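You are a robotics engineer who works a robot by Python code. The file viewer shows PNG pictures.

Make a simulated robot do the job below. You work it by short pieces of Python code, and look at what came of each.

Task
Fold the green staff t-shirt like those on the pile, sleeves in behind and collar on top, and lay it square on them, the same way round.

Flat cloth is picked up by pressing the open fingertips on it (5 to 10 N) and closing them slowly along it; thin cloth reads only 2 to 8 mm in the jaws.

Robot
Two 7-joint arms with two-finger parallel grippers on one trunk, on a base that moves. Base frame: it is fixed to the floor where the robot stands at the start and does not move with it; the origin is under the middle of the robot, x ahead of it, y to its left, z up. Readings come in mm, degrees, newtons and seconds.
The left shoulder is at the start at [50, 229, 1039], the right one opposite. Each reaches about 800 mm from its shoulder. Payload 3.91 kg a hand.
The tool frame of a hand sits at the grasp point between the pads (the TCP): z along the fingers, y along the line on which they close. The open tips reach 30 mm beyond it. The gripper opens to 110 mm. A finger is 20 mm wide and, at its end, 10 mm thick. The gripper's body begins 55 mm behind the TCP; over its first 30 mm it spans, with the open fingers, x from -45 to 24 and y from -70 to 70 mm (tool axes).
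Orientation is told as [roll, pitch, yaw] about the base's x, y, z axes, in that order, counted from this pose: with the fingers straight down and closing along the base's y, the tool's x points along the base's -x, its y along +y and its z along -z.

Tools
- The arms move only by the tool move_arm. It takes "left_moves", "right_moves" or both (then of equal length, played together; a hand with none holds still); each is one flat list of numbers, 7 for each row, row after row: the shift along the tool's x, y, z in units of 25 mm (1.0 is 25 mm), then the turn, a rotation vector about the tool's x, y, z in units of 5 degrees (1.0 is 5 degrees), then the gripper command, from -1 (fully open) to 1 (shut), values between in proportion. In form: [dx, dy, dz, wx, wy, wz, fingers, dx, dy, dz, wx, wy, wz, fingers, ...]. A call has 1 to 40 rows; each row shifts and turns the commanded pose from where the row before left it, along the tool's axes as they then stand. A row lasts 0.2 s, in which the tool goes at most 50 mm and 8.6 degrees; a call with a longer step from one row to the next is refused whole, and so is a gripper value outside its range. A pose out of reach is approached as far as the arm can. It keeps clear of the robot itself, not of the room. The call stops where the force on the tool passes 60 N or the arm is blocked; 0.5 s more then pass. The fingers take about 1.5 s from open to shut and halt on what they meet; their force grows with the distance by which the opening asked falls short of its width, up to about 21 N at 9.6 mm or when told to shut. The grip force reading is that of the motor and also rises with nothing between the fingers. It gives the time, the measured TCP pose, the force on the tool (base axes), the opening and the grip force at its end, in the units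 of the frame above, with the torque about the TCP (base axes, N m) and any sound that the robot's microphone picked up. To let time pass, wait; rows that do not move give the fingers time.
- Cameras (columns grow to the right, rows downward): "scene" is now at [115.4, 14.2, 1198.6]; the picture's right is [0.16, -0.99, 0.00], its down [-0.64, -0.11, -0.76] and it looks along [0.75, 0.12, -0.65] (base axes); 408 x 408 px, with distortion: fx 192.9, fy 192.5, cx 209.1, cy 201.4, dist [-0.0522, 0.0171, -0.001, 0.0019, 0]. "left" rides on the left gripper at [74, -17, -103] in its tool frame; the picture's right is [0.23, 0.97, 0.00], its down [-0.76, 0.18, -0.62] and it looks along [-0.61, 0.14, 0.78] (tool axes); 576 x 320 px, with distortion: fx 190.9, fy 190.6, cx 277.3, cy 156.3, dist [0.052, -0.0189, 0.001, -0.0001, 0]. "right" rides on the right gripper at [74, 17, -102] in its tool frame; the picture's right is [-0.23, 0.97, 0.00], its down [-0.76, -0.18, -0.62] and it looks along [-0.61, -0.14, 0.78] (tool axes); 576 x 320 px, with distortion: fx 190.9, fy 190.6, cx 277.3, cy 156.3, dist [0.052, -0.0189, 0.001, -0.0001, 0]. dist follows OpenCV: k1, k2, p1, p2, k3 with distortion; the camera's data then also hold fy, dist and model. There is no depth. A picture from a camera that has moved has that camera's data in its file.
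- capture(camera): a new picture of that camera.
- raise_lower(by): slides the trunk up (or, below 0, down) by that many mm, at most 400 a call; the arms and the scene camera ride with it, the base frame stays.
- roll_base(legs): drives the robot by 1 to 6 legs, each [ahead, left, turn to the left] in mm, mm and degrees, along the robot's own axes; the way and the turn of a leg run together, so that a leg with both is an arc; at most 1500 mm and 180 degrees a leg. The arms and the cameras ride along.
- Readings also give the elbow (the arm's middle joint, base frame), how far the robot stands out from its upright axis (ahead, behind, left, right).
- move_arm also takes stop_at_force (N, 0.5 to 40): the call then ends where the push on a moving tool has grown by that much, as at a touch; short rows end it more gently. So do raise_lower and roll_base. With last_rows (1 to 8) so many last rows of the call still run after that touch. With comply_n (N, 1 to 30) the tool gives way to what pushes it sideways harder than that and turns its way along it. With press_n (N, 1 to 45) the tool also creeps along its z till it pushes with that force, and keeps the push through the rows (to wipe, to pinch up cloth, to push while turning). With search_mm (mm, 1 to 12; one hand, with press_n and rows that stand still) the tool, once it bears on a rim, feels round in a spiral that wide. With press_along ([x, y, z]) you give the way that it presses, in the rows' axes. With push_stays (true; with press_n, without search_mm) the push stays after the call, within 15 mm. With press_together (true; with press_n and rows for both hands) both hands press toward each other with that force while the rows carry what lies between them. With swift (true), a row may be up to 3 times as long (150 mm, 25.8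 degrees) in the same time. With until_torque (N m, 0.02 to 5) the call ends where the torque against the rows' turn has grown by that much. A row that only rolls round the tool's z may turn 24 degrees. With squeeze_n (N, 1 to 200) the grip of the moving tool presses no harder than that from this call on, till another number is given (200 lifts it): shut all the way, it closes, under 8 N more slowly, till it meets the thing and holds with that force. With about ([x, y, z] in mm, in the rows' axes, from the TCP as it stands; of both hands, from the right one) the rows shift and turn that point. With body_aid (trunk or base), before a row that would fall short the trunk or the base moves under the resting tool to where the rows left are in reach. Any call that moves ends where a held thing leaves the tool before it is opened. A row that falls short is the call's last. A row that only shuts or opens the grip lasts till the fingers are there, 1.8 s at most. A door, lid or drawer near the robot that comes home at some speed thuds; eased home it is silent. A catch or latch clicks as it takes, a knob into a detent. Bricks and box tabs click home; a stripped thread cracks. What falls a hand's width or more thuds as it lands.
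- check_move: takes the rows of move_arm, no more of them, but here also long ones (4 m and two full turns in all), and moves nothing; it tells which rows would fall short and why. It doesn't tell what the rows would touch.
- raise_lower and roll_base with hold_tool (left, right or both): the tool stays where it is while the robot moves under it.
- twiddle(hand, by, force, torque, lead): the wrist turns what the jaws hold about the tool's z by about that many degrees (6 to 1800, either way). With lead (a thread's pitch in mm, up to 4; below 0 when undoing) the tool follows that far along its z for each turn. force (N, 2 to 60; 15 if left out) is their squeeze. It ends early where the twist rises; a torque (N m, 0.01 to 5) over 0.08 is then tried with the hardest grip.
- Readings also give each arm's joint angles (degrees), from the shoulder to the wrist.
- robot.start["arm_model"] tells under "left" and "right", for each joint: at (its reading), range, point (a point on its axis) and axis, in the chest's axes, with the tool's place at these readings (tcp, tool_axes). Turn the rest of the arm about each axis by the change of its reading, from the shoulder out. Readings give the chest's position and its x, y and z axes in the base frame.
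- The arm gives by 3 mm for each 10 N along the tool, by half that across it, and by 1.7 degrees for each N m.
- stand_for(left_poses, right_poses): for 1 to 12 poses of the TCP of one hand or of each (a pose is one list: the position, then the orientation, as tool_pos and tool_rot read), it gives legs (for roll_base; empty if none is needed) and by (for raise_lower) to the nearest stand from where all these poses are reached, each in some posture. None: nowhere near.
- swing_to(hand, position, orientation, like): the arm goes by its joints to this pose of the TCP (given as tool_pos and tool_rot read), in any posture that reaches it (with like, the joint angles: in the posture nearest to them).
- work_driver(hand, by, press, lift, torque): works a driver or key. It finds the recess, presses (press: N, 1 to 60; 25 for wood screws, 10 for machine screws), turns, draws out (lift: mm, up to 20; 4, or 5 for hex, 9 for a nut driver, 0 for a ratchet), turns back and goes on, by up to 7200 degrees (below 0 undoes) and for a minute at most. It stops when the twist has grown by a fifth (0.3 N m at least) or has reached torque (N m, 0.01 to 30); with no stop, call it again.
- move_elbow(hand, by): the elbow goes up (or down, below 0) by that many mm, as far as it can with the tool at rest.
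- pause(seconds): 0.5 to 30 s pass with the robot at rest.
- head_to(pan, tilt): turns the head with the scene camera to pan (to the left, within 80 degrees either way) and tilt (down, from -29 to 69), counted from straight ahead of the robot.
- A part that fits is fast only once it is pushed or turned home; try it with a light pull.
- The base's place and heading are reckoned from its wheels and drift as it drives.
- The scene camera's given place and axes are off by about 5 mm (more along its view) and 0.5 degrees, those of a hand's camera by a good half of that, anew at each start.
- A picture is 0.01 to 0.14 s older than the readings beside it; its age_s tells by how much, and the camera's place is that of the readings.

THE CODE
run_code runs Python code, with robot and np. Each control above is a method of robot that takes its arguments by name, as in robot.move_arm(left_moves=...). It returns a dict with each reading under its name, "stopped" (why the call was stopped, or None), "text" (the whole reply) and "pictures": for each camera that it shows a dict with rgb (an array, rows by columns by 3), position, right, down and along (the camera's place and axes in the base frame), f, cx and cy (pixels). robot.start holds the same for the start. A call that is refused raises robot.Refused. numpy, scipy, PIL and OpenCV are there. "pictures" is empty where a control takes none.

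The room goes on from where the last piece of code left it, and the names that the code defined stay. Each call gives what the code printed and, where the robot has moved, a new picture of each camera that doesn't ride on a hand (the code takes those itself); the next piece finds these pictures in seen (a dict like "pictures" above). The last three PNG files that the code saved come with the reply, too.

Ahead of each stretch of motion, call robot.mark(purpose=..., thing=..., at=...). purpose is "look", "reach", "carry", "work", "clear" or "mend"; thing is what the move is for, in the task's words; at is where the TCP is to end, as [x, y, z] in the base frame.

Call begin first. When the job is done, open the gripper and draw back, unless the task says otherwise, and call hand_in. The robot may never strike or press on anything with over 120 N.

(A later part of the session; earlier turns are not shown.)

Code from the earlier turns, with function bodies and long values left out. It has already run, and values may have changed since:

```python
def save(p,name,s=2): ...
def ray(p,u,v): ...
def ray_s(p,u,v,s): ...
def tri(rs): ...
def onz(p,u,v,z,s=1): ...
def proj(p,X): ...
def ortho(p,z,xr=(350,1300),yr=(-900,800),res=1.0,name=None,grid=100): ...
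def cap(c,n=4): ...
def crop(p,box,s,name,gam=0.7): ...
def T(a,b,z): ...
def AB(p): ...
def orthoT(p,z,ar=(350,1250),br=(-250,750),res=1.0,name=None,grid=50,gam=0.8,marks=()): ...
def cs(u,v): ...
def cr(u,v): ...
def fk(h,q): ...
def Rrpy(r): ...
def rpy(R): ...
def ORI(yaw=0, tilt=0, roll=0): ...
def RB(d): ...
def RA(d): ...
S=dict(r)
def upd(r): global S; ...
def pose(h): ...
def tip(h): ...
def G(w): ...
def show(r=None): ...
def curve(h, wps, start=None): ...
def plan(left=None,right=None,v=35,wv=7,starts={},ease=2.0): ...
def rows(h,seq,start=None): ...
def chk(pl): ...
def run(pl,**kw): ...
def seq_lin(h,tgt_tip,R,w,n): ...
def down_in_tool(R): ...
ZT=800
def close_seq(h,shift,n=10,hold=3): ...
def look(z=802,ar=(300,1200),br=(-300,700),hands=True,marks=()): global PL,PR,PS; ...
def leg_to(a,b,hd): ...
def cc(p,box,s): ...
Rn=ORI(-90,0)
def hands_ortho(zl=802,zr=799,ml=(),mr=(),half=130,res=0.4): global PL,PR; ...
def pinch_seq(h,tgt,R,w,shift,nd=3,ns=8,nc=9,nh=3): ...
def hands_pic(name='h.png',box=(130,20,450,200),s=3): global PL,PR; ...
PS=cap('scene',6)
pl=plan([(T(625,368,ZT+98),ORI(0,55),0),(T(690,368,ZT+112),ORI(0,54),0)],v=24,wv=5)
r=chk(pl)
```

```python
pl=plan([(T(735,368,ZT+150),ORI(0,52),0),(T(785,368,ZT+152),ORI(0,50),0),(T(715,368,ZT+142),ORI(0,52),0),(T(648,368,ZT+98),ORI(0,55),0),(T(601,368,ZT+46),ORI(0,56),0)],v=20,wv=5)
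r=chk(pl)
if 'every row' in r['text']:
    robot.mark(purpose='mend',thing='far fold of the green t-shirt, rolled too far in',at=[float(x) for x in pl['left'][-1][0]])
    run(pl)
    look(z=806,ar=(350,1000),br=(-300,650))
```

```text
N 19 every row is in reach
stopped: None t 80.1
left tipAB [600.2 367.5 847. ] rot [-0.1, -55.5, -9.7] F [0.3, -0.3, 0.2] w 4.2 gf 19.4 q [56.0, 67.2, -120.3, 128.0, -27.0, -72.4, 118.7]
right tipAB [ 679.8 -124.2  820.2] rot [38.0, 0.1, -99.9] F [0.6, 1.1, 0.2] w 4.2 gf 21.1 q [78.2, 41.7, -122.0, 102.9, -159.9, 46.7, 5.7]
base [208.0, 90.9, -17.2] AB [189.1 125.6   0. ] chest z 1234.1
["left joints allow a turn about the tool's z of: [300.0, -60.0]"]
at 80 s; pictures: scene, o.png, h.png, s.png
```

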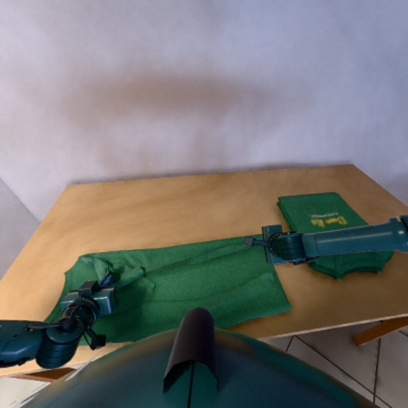

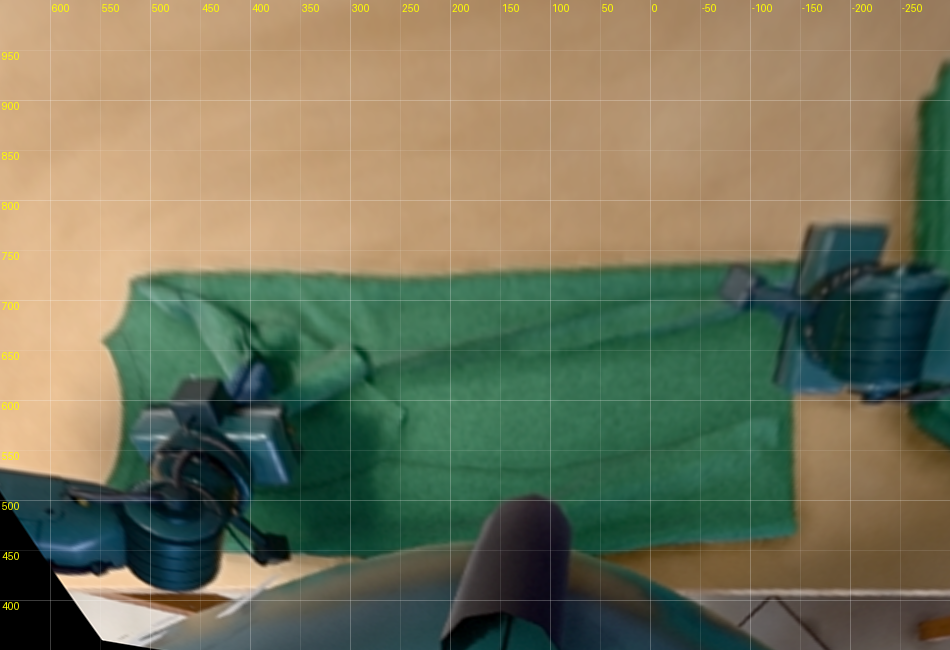

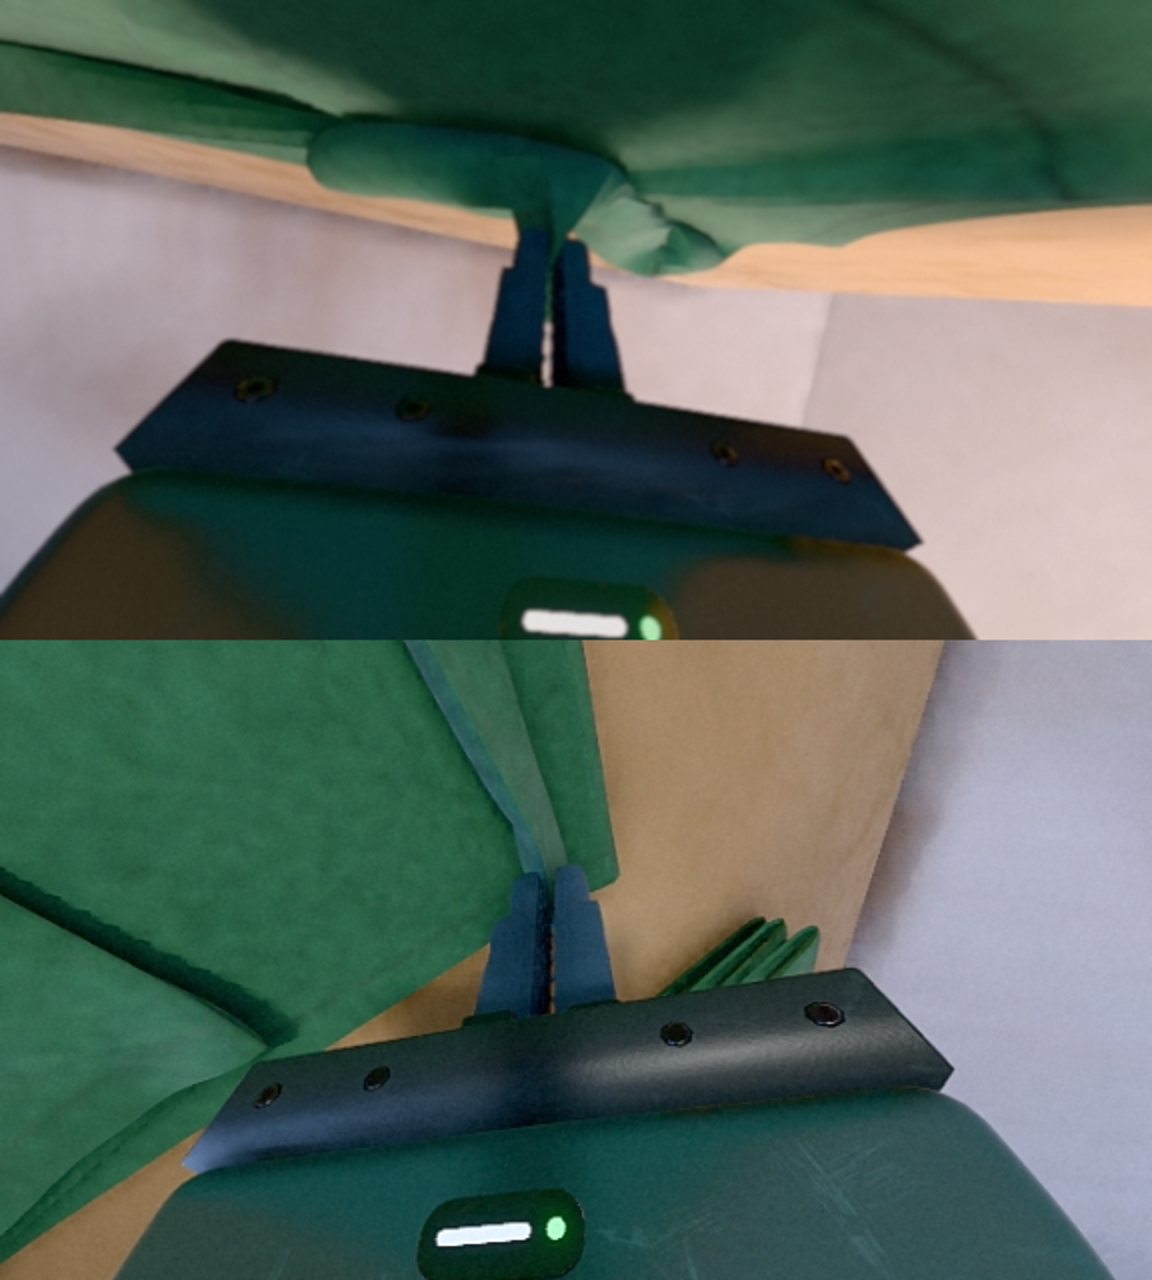

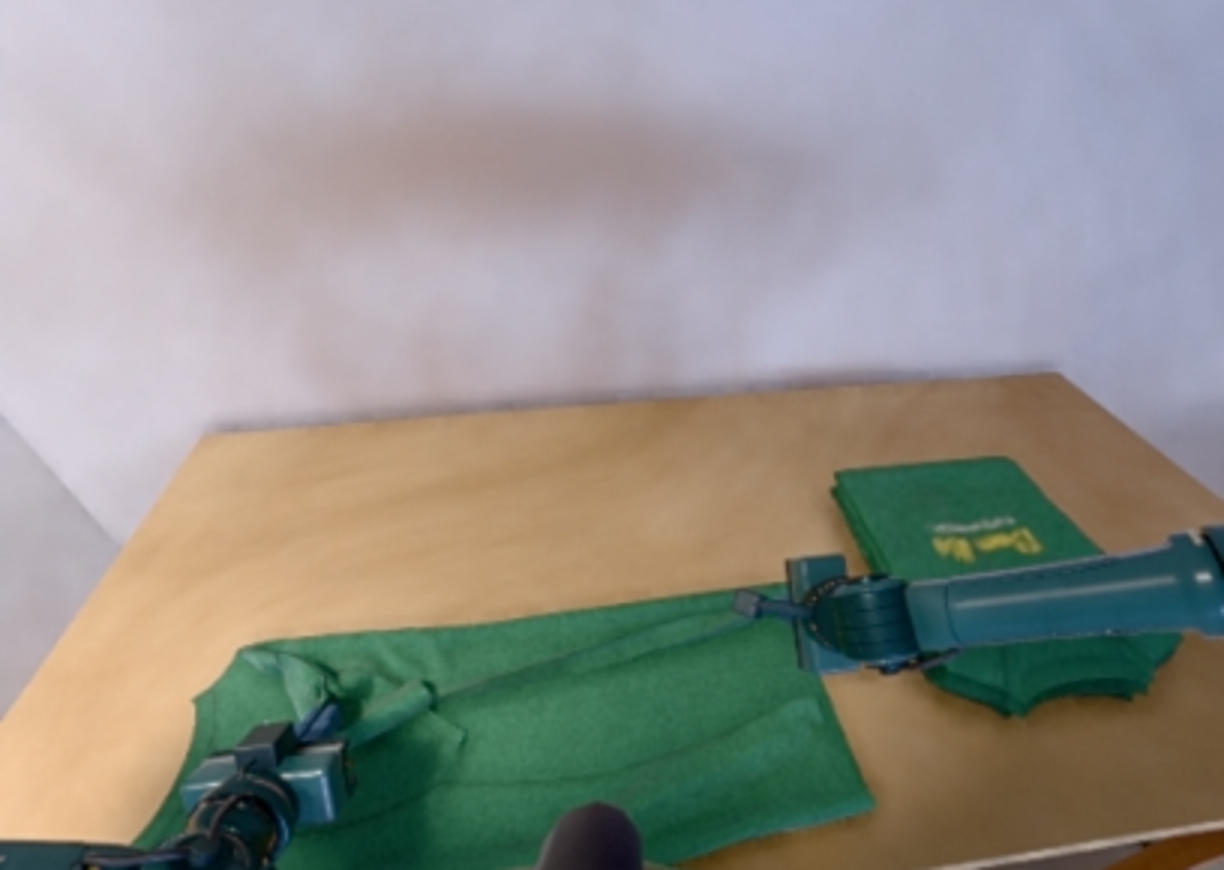

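```python
pl=plan([(T(596,368,ZT+44),ORI(0,56),0),(T(590,368,ZT+44),ORI(0,55),45),(T(560,345,ZT+105),ORI(0,35),55)],
        [(T(670,-124,ZT+17),RB(38)@Rn,0),(T(635,-124,ZT+18),RB(36)@Rn,26),(T(610,-120,ZT+75),RB(20)@ORI(-75,0),45)],v=20,wv=6)
r=chk(pl)
if 'every row' in r['text']:
    robot.mark(purpose='clear',thing='far side of the green t-shirt',at=[float(x) for x in pl['left'][-1][0]])
    run(pl)
    look(z=806,ar=(350,900),br=(-300,650))
```

```text
N 11 left hand would fall short: row 11 (row 11: joint 4 at its end (1 is at the shoulder); short by 6.0 mm and 1.0 degrees; the last pose is in reach with the trunk moved by -350.0 mm; with body_aid the robot looks for a place from which the rows are in reach)
at 80 s; pictures: scene
```

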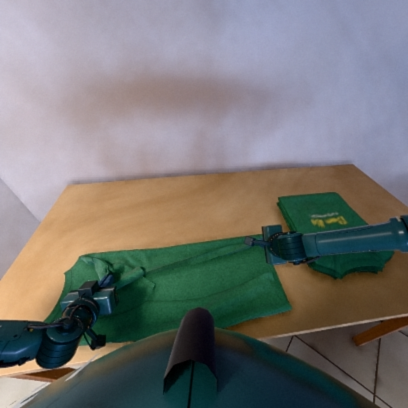

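```python
pl=plan([(T(596,368,ZT+44),ORI(0,56),0),(T(588,368,ZT+44),ORI(0,54),45),(T(560,335,ZT+100),ORI(0,18),55)],
        [(T(670,-124,ZT+17),RB(38)@Rn,0),(T(635,-124,ZT+18),RB(36)@Rn,26),(T(610,-120,ZT+75),RB(15)@ORI(-65,0),45)],v=20,wv=7)
r=chk(pl)
if 'every row' in r['text']:
    robot.mark(purpose='clear',thing='far side of the green t-shirt',at=[float(x) for x in pl['left'][-1][0]])
    run(pl)
    look(z=806,ar=(350,900),br=(-300,650))
```

```text
N 11 every row is in reach
stopped: None t 83.0
left tipAB [559.6 334.9 899.9] rot [-0.1, -18.3, -10.3] F [0.3, 0.3, -0.2] w 54.3 gf 0.1 q [78.7, 69.8, -110.0, 138.0, 44.7, -70.7, 85.7]
right tipAB [ 610.2 -119.8  875.2] rot [13.8, -6.3, -76.1] F [0.2, 0.4, -0.5] w 45.3 gf 0.0 q [94.9, 43.8, -125.2, 112.4, -116.5, 53.6, -42.2]
base [208.0, 90.9, -17.2] AB [189.1 125.6   0. ] chest z 1235.3
["left joints allow a turn about the tool's z of: [270.0, -90.0]", "right joints allow a turn about the tool's z of: [230.0, -140.0]"]
at 83 s; pictures: scene, o.png, h.png, s.png
```

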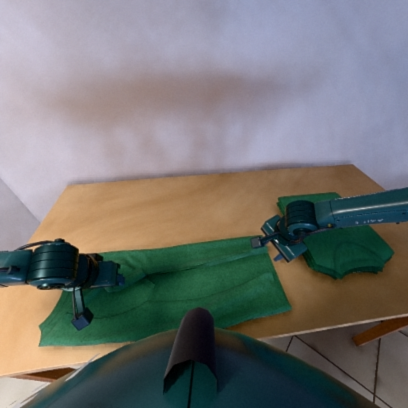

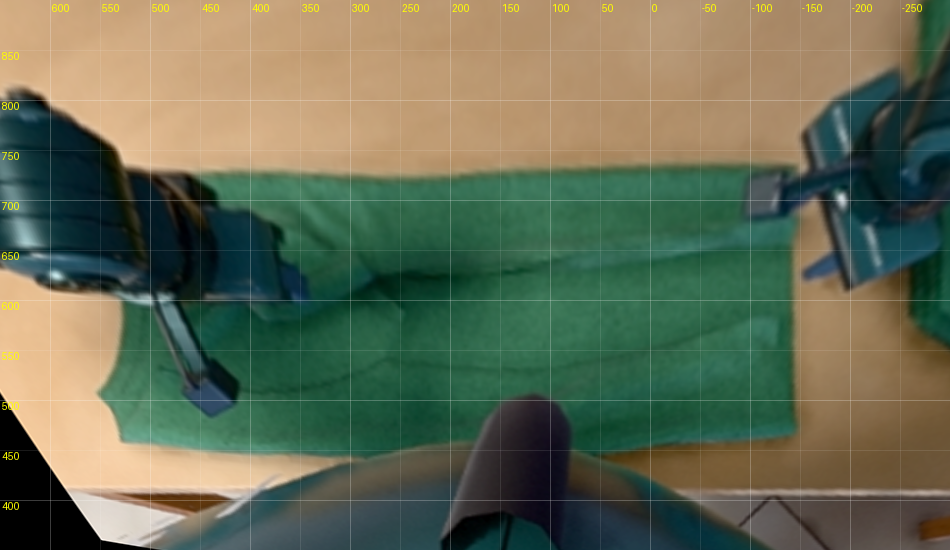

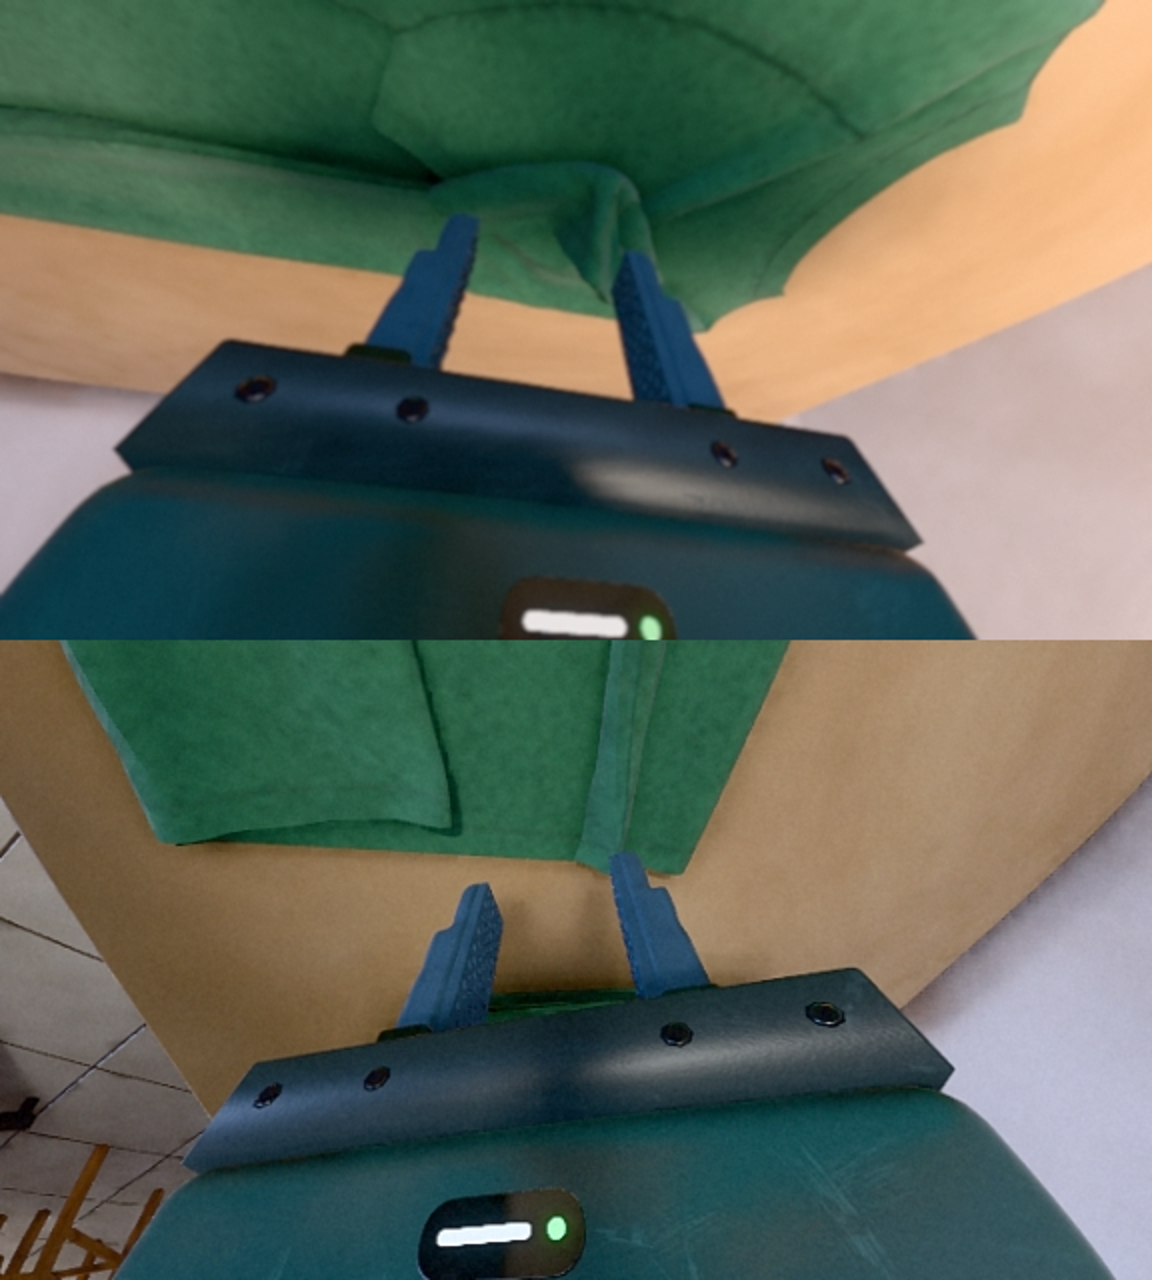

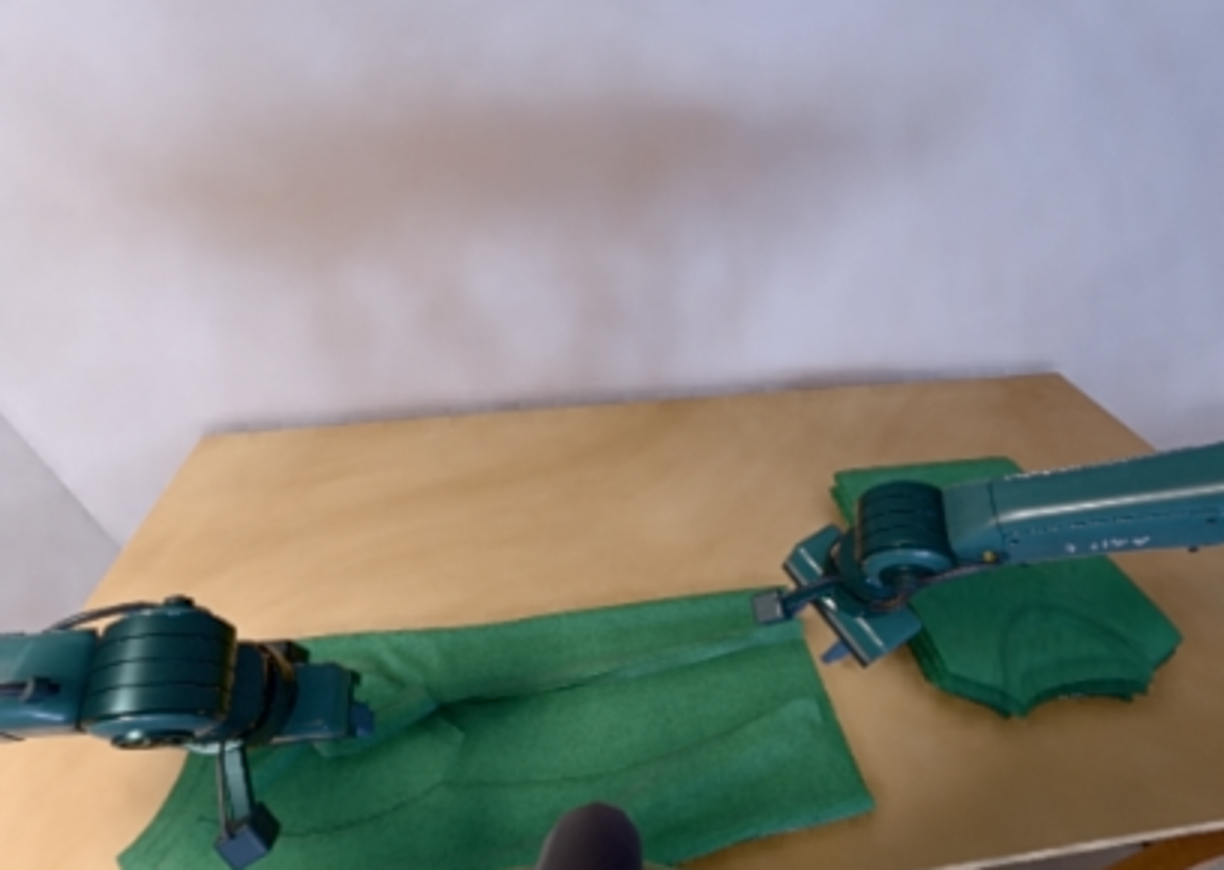

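```python
PL=cap('left',8); PR=cap('right',6)
crop(PL,(200,55,400,185),6,'c1.png',0.6)
orthoT(PL,812,ar=(480,780),br=(200,580),res=0.35,name='o.png',gam=0.6)
crop(PR,(240,0,400,140),7,'c2.png',0.6)
print(AB(PL['position']))
```

```text
[ 447.7  318.2 1003. ]
at 83 s; pictures: c1.png, o.png, c2.png
```

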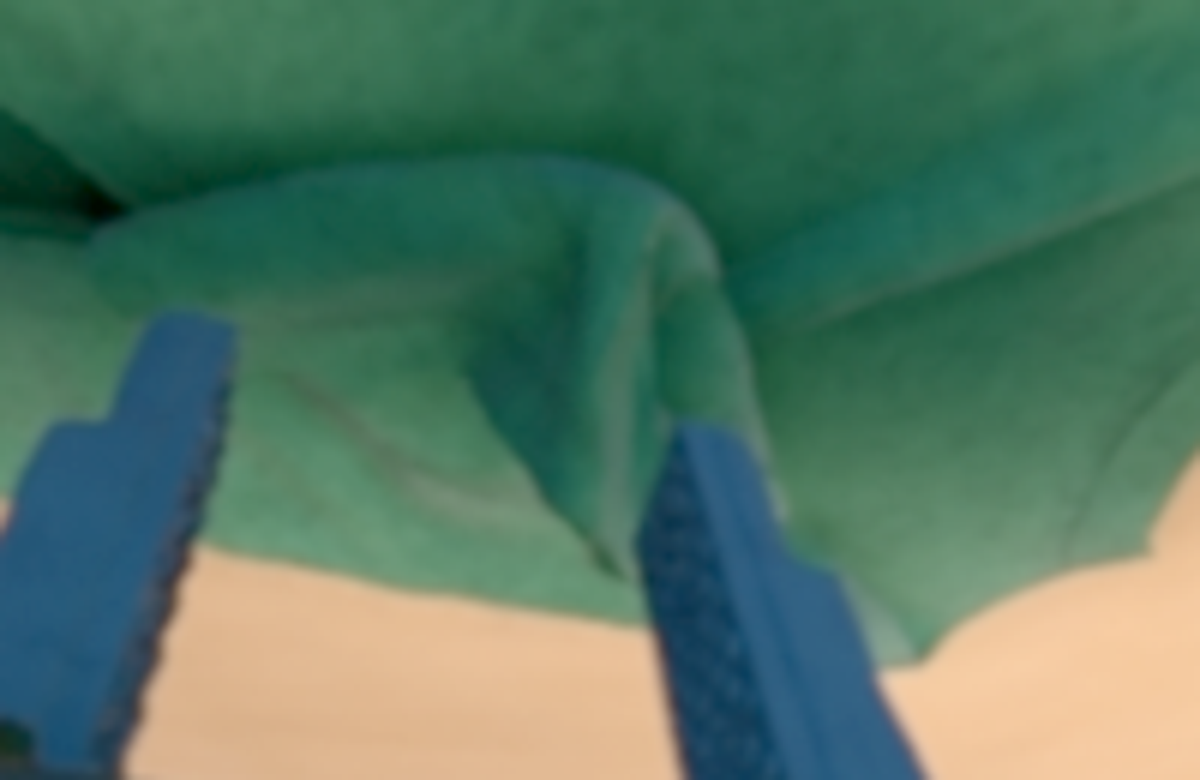

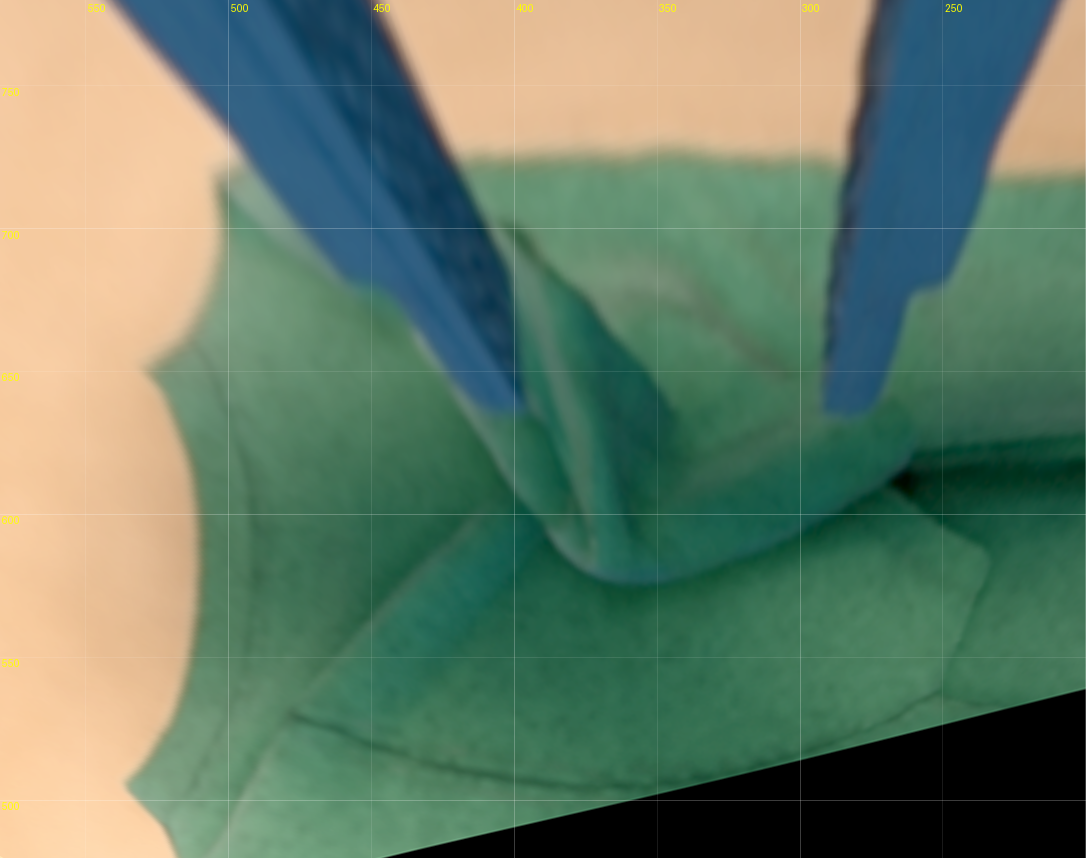

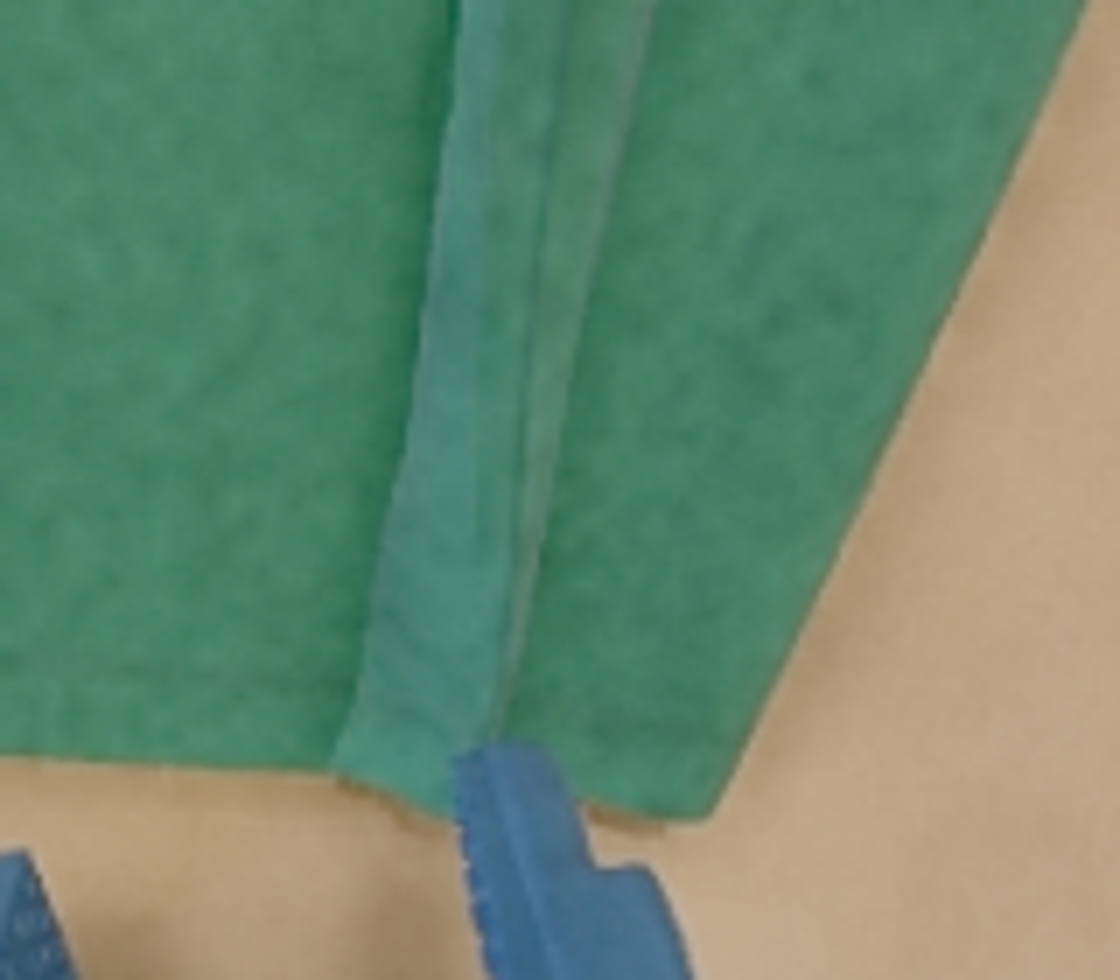

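```python
PL_a=PL
pl=plan([(T(620,370,ZT+95),ORI(0,-8),48),(T(668,390,ZT+55),ORI(0,-28),44)],
        [(T(640,20,ZT+70),ORI(-35,3),15),(T(668,140,ZT+35),ORI(-10,0),0)],v=35,wv=7)
r=chk(pl)
if 'every row' in r['text']:
    robot.mark(purpose='mend',thing='turned-back far sleeve and seam of the green t-shirt',at=[float(x) for x in pl['left'][-1][0]])
    run(pl)
    look(z=812,ar=(400,800),br=(-200,600))
    orthoT(PL,815,ar=(480,780),br=(200,580),res=0.35,name='o2.png',gam=0.6)
```

```text
N 11 every row is in reach
stopped: None t 85.9
left tipAB [667.8 390.9 854.2] rot [0.1, 28.0, -10.0] F [-0.3, 0.3, 0.0] w 44.4 gf 0.0 q [78.1, 42.1, -106.5, 64.2, 106.1, -88.9, 26.7]
right tipAB [666.8 140.5 834.7] rot [-0.3, 0.3, -20.1] F [0.3, 0.1, -0.1] w 0.0 gf 16.4 q [80.8, -7.8, -114.5, 58.7, -85.5, 65.9, -109.6]
base [208.0, 90.8, -17.2] AB [189.1 125.5   0. ] chest z 1234.8
["left joints allow a turn about the tool's z of: [200.0, -150.0]", "right joints allow a turn about the tool's z of: [280.0, -60.0]"]
at 86 s; pictures: scene, h.png, s.png, o2.png
```

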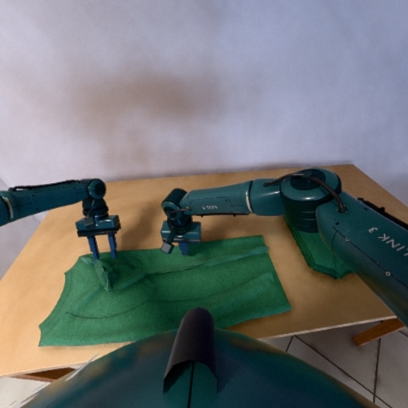

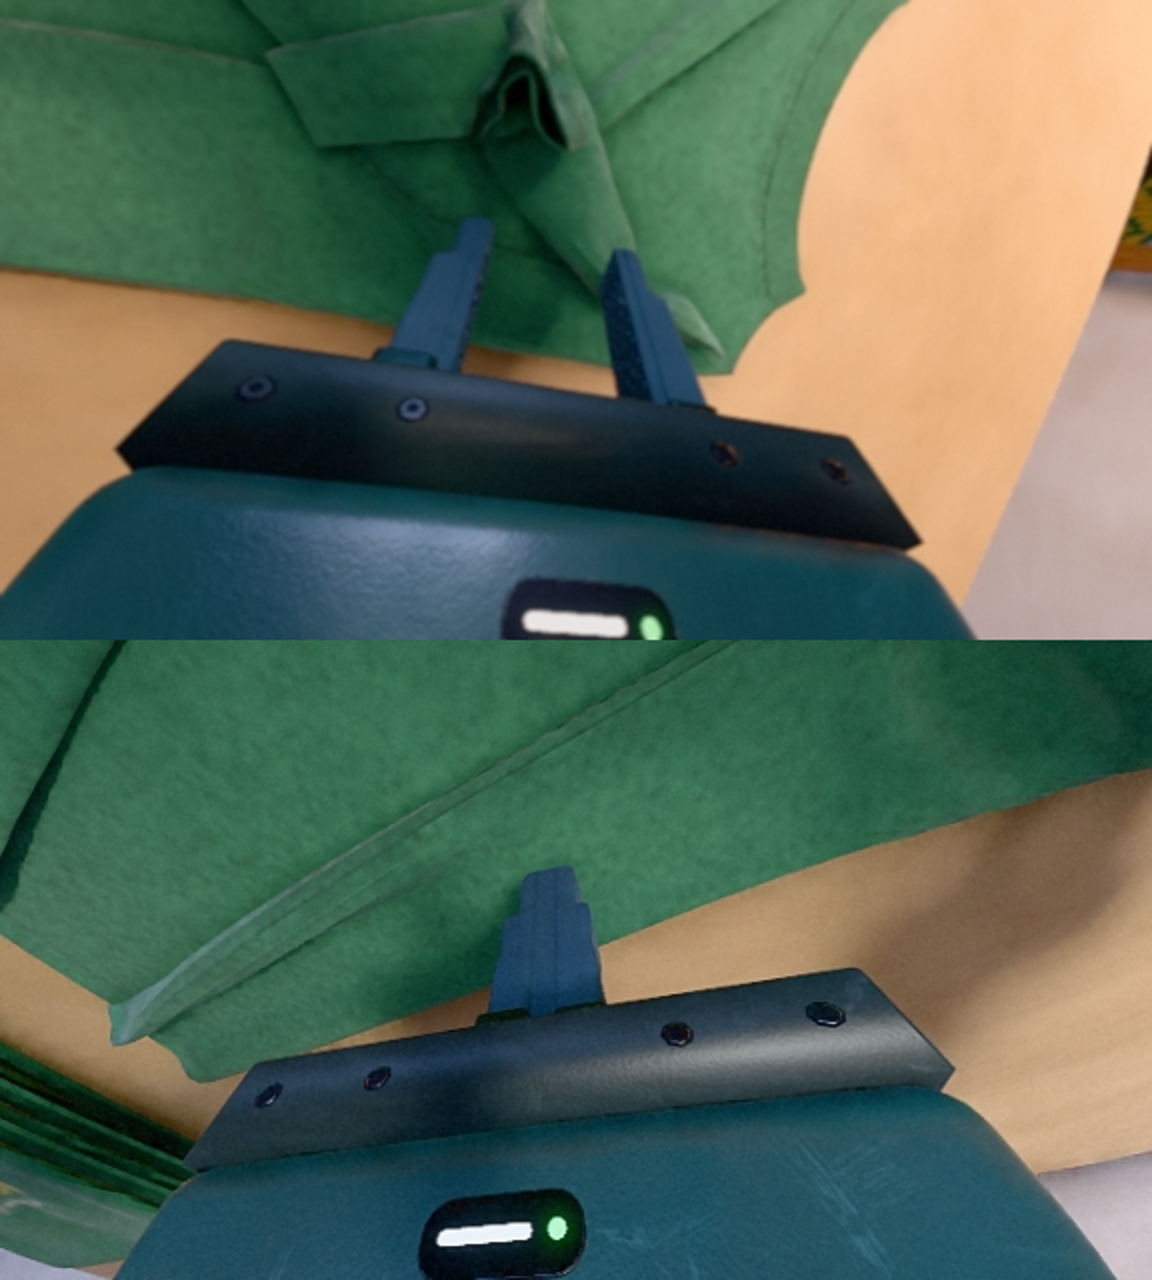

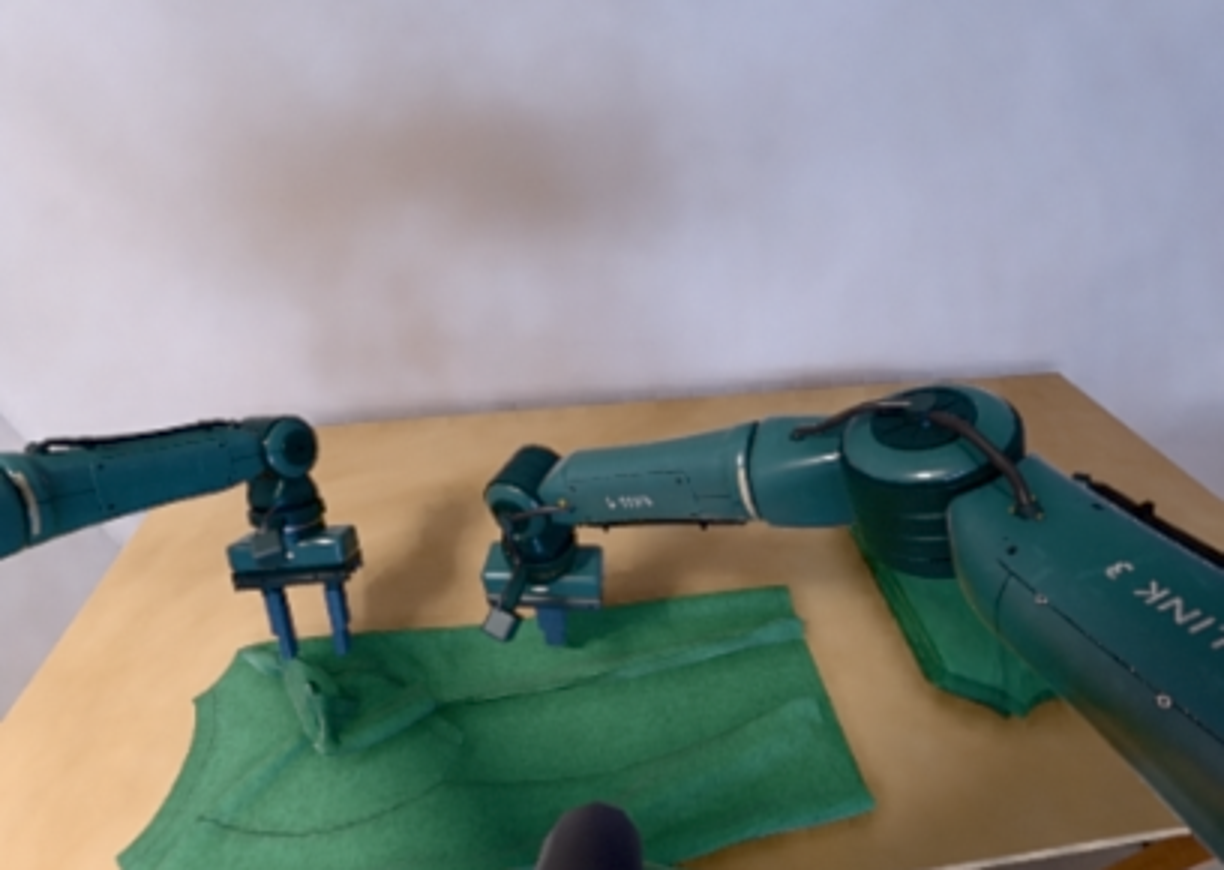

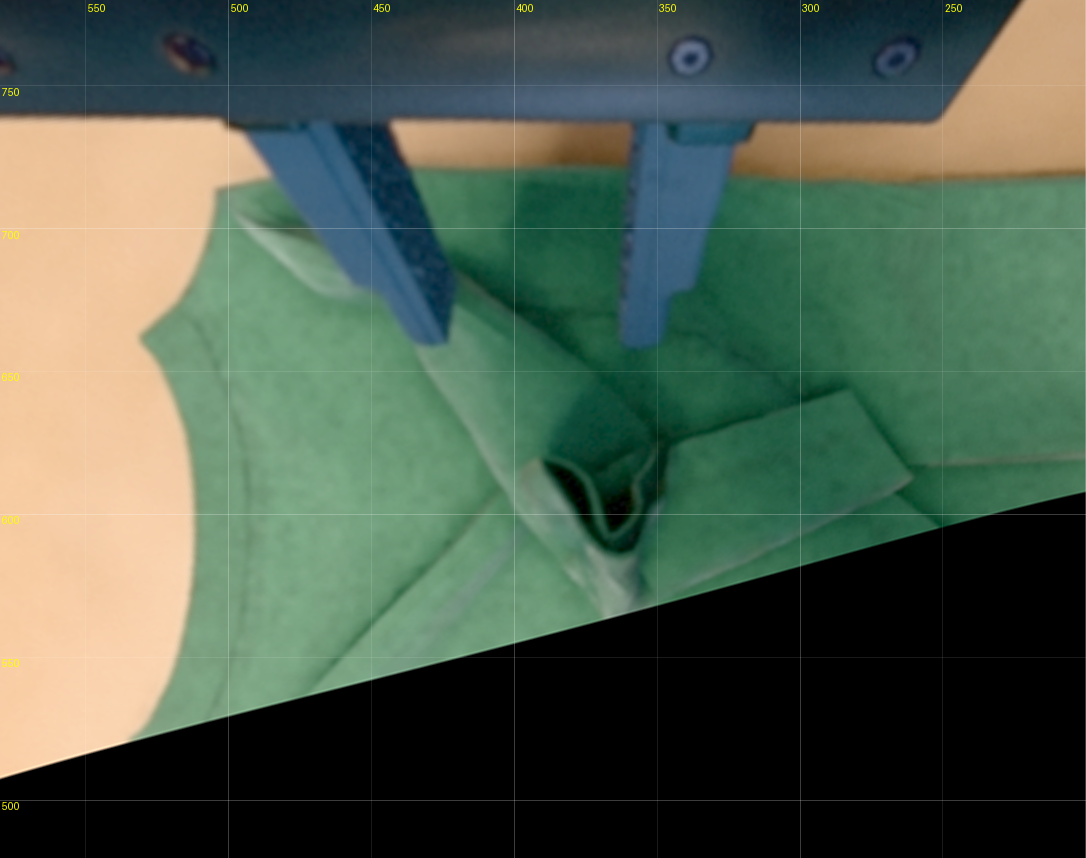

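```python
b1=cc(PL_a,(200,55),6)
for n,u,v in [('tip',(620,575),(575,148)),('cuff low',(95,270),(320,145))]:
    x,e=tri([b1(*u),ray_s(PL,*v,2)]); print(n,AB(x),e)
x,e=tri([ray_s(PS,305,680+120,3),ray_s(PL,545,60,2)]); print('top',AB(x),e)
x,e=tri([ray_s(PS,325,750+120,3),ray_s(PL,528,0,2)]); print('nose',AB(x),e)
crop(PS,(70,235,170,310),10,'c1.png',0.6)
orthoT(PR,808,ar=(560,780),br=(-200,260),res=0.4,name='o.png',gam=0.6)
```

```text
tip [631.3 384.5 864.3] [4.3, 4.3]
cuff low [641.5 265.2 793.8] [8.6, 8.6]
top [616.3 376.7 894.4] [4.2, 4.2]
nose [573.6 367.3 836.5] [5.0, 5.0]
at 86 s; pictures: c1.png, o.png
```

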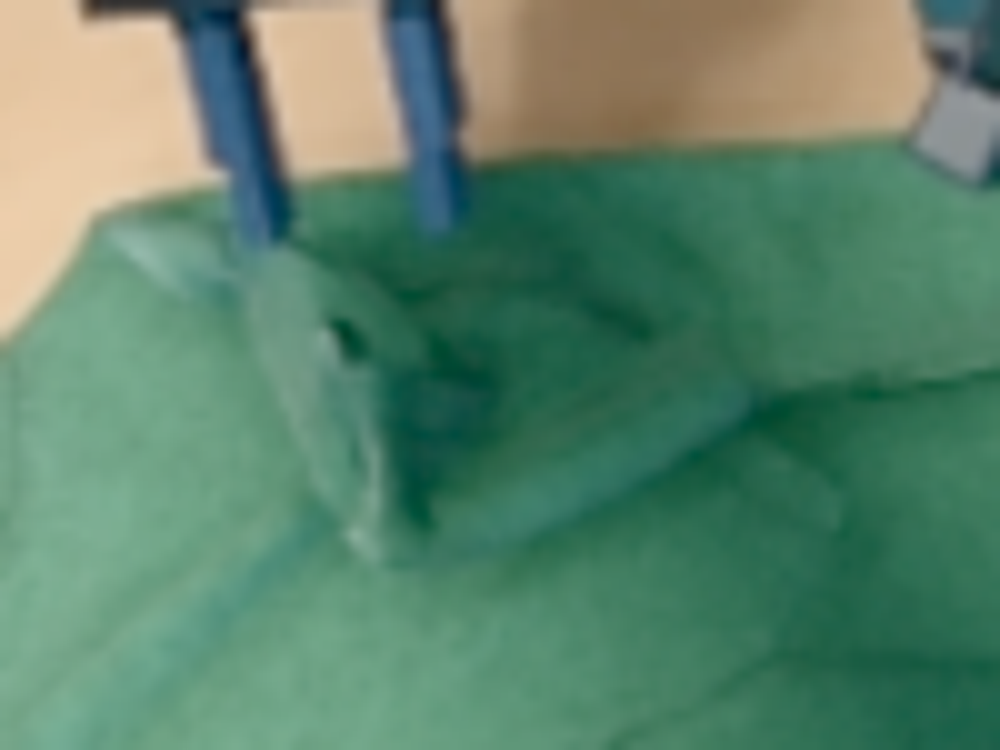

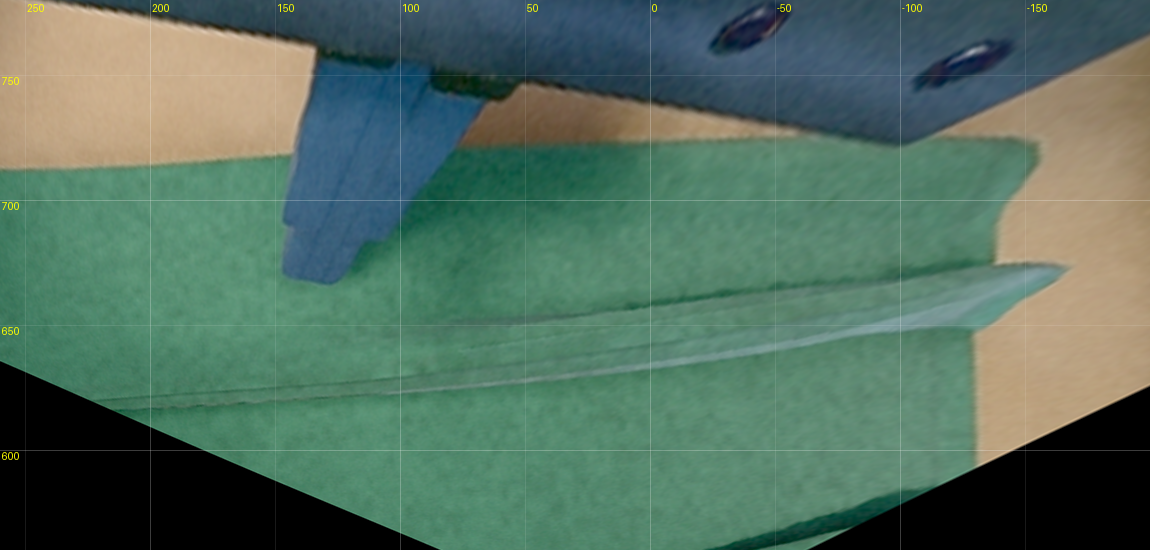

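```python
Rk=ORI(0,-33); Rs=ORI(-10,0)
pl=plan([(T(650,376,864),Rk,58),(T(620,375,847),Rk,58)],[(T(664,128,818),Rs,0),(T(656,95,809),Rs,0)],v=14)
p=pl['left'][-1][0]
pl['left']+=[(p,Rk,w) for w in(48,38,28,18,8,0,0,0,0,0,0,0)]
pl['right']+=[(T(a,b,808)+[0,0,30],Rs,0) for a,b in zip(np.linspace(654,630,12),np.linspace(75,-160,12))]
r=chk(pl)
if 'every row' in r['text']:
    robot.mark(purpose='mend',thing='turned-back far sleeve and seam of the green t-shirt',at=[float(x) for x in pl['left'][-1][0]])
    run(pl)
    look(z=808,ar=(400,800),br=(-200,600))
```

```text
N 19 every row is in reach
stopped: None t 90.3
left tipAB [620.3 374.7 846.9] rot [0.0, 33.1, -9.6] F [0.2, 0.2, -0.2] w 3.0 gf 10.5 q [77.0, 44.4, -108.3, 72.7, 108.4, -88.5, 32.4]
right tipAB [ 631.7 -160.1  806.7] rot [0.3, 0.0, -19.7] F [0.7, 0.6, -0.2] w 0.0 gf 16.5 q [85.2, 37.3, -122.9, 86.2, -91.7, 53.8, -126.9]
base [208.0, 90.9, -17.2] AB [189.1 125.6   0. ] chest z 1235.6
["left joints allow a turn about the tool's z of: [200.0, -140.0]", "right joints allow a turn about the tool's z of: [300.0, -40.0]"]
at 90 s; pictures: scene, o.png, h.png, s.png
```

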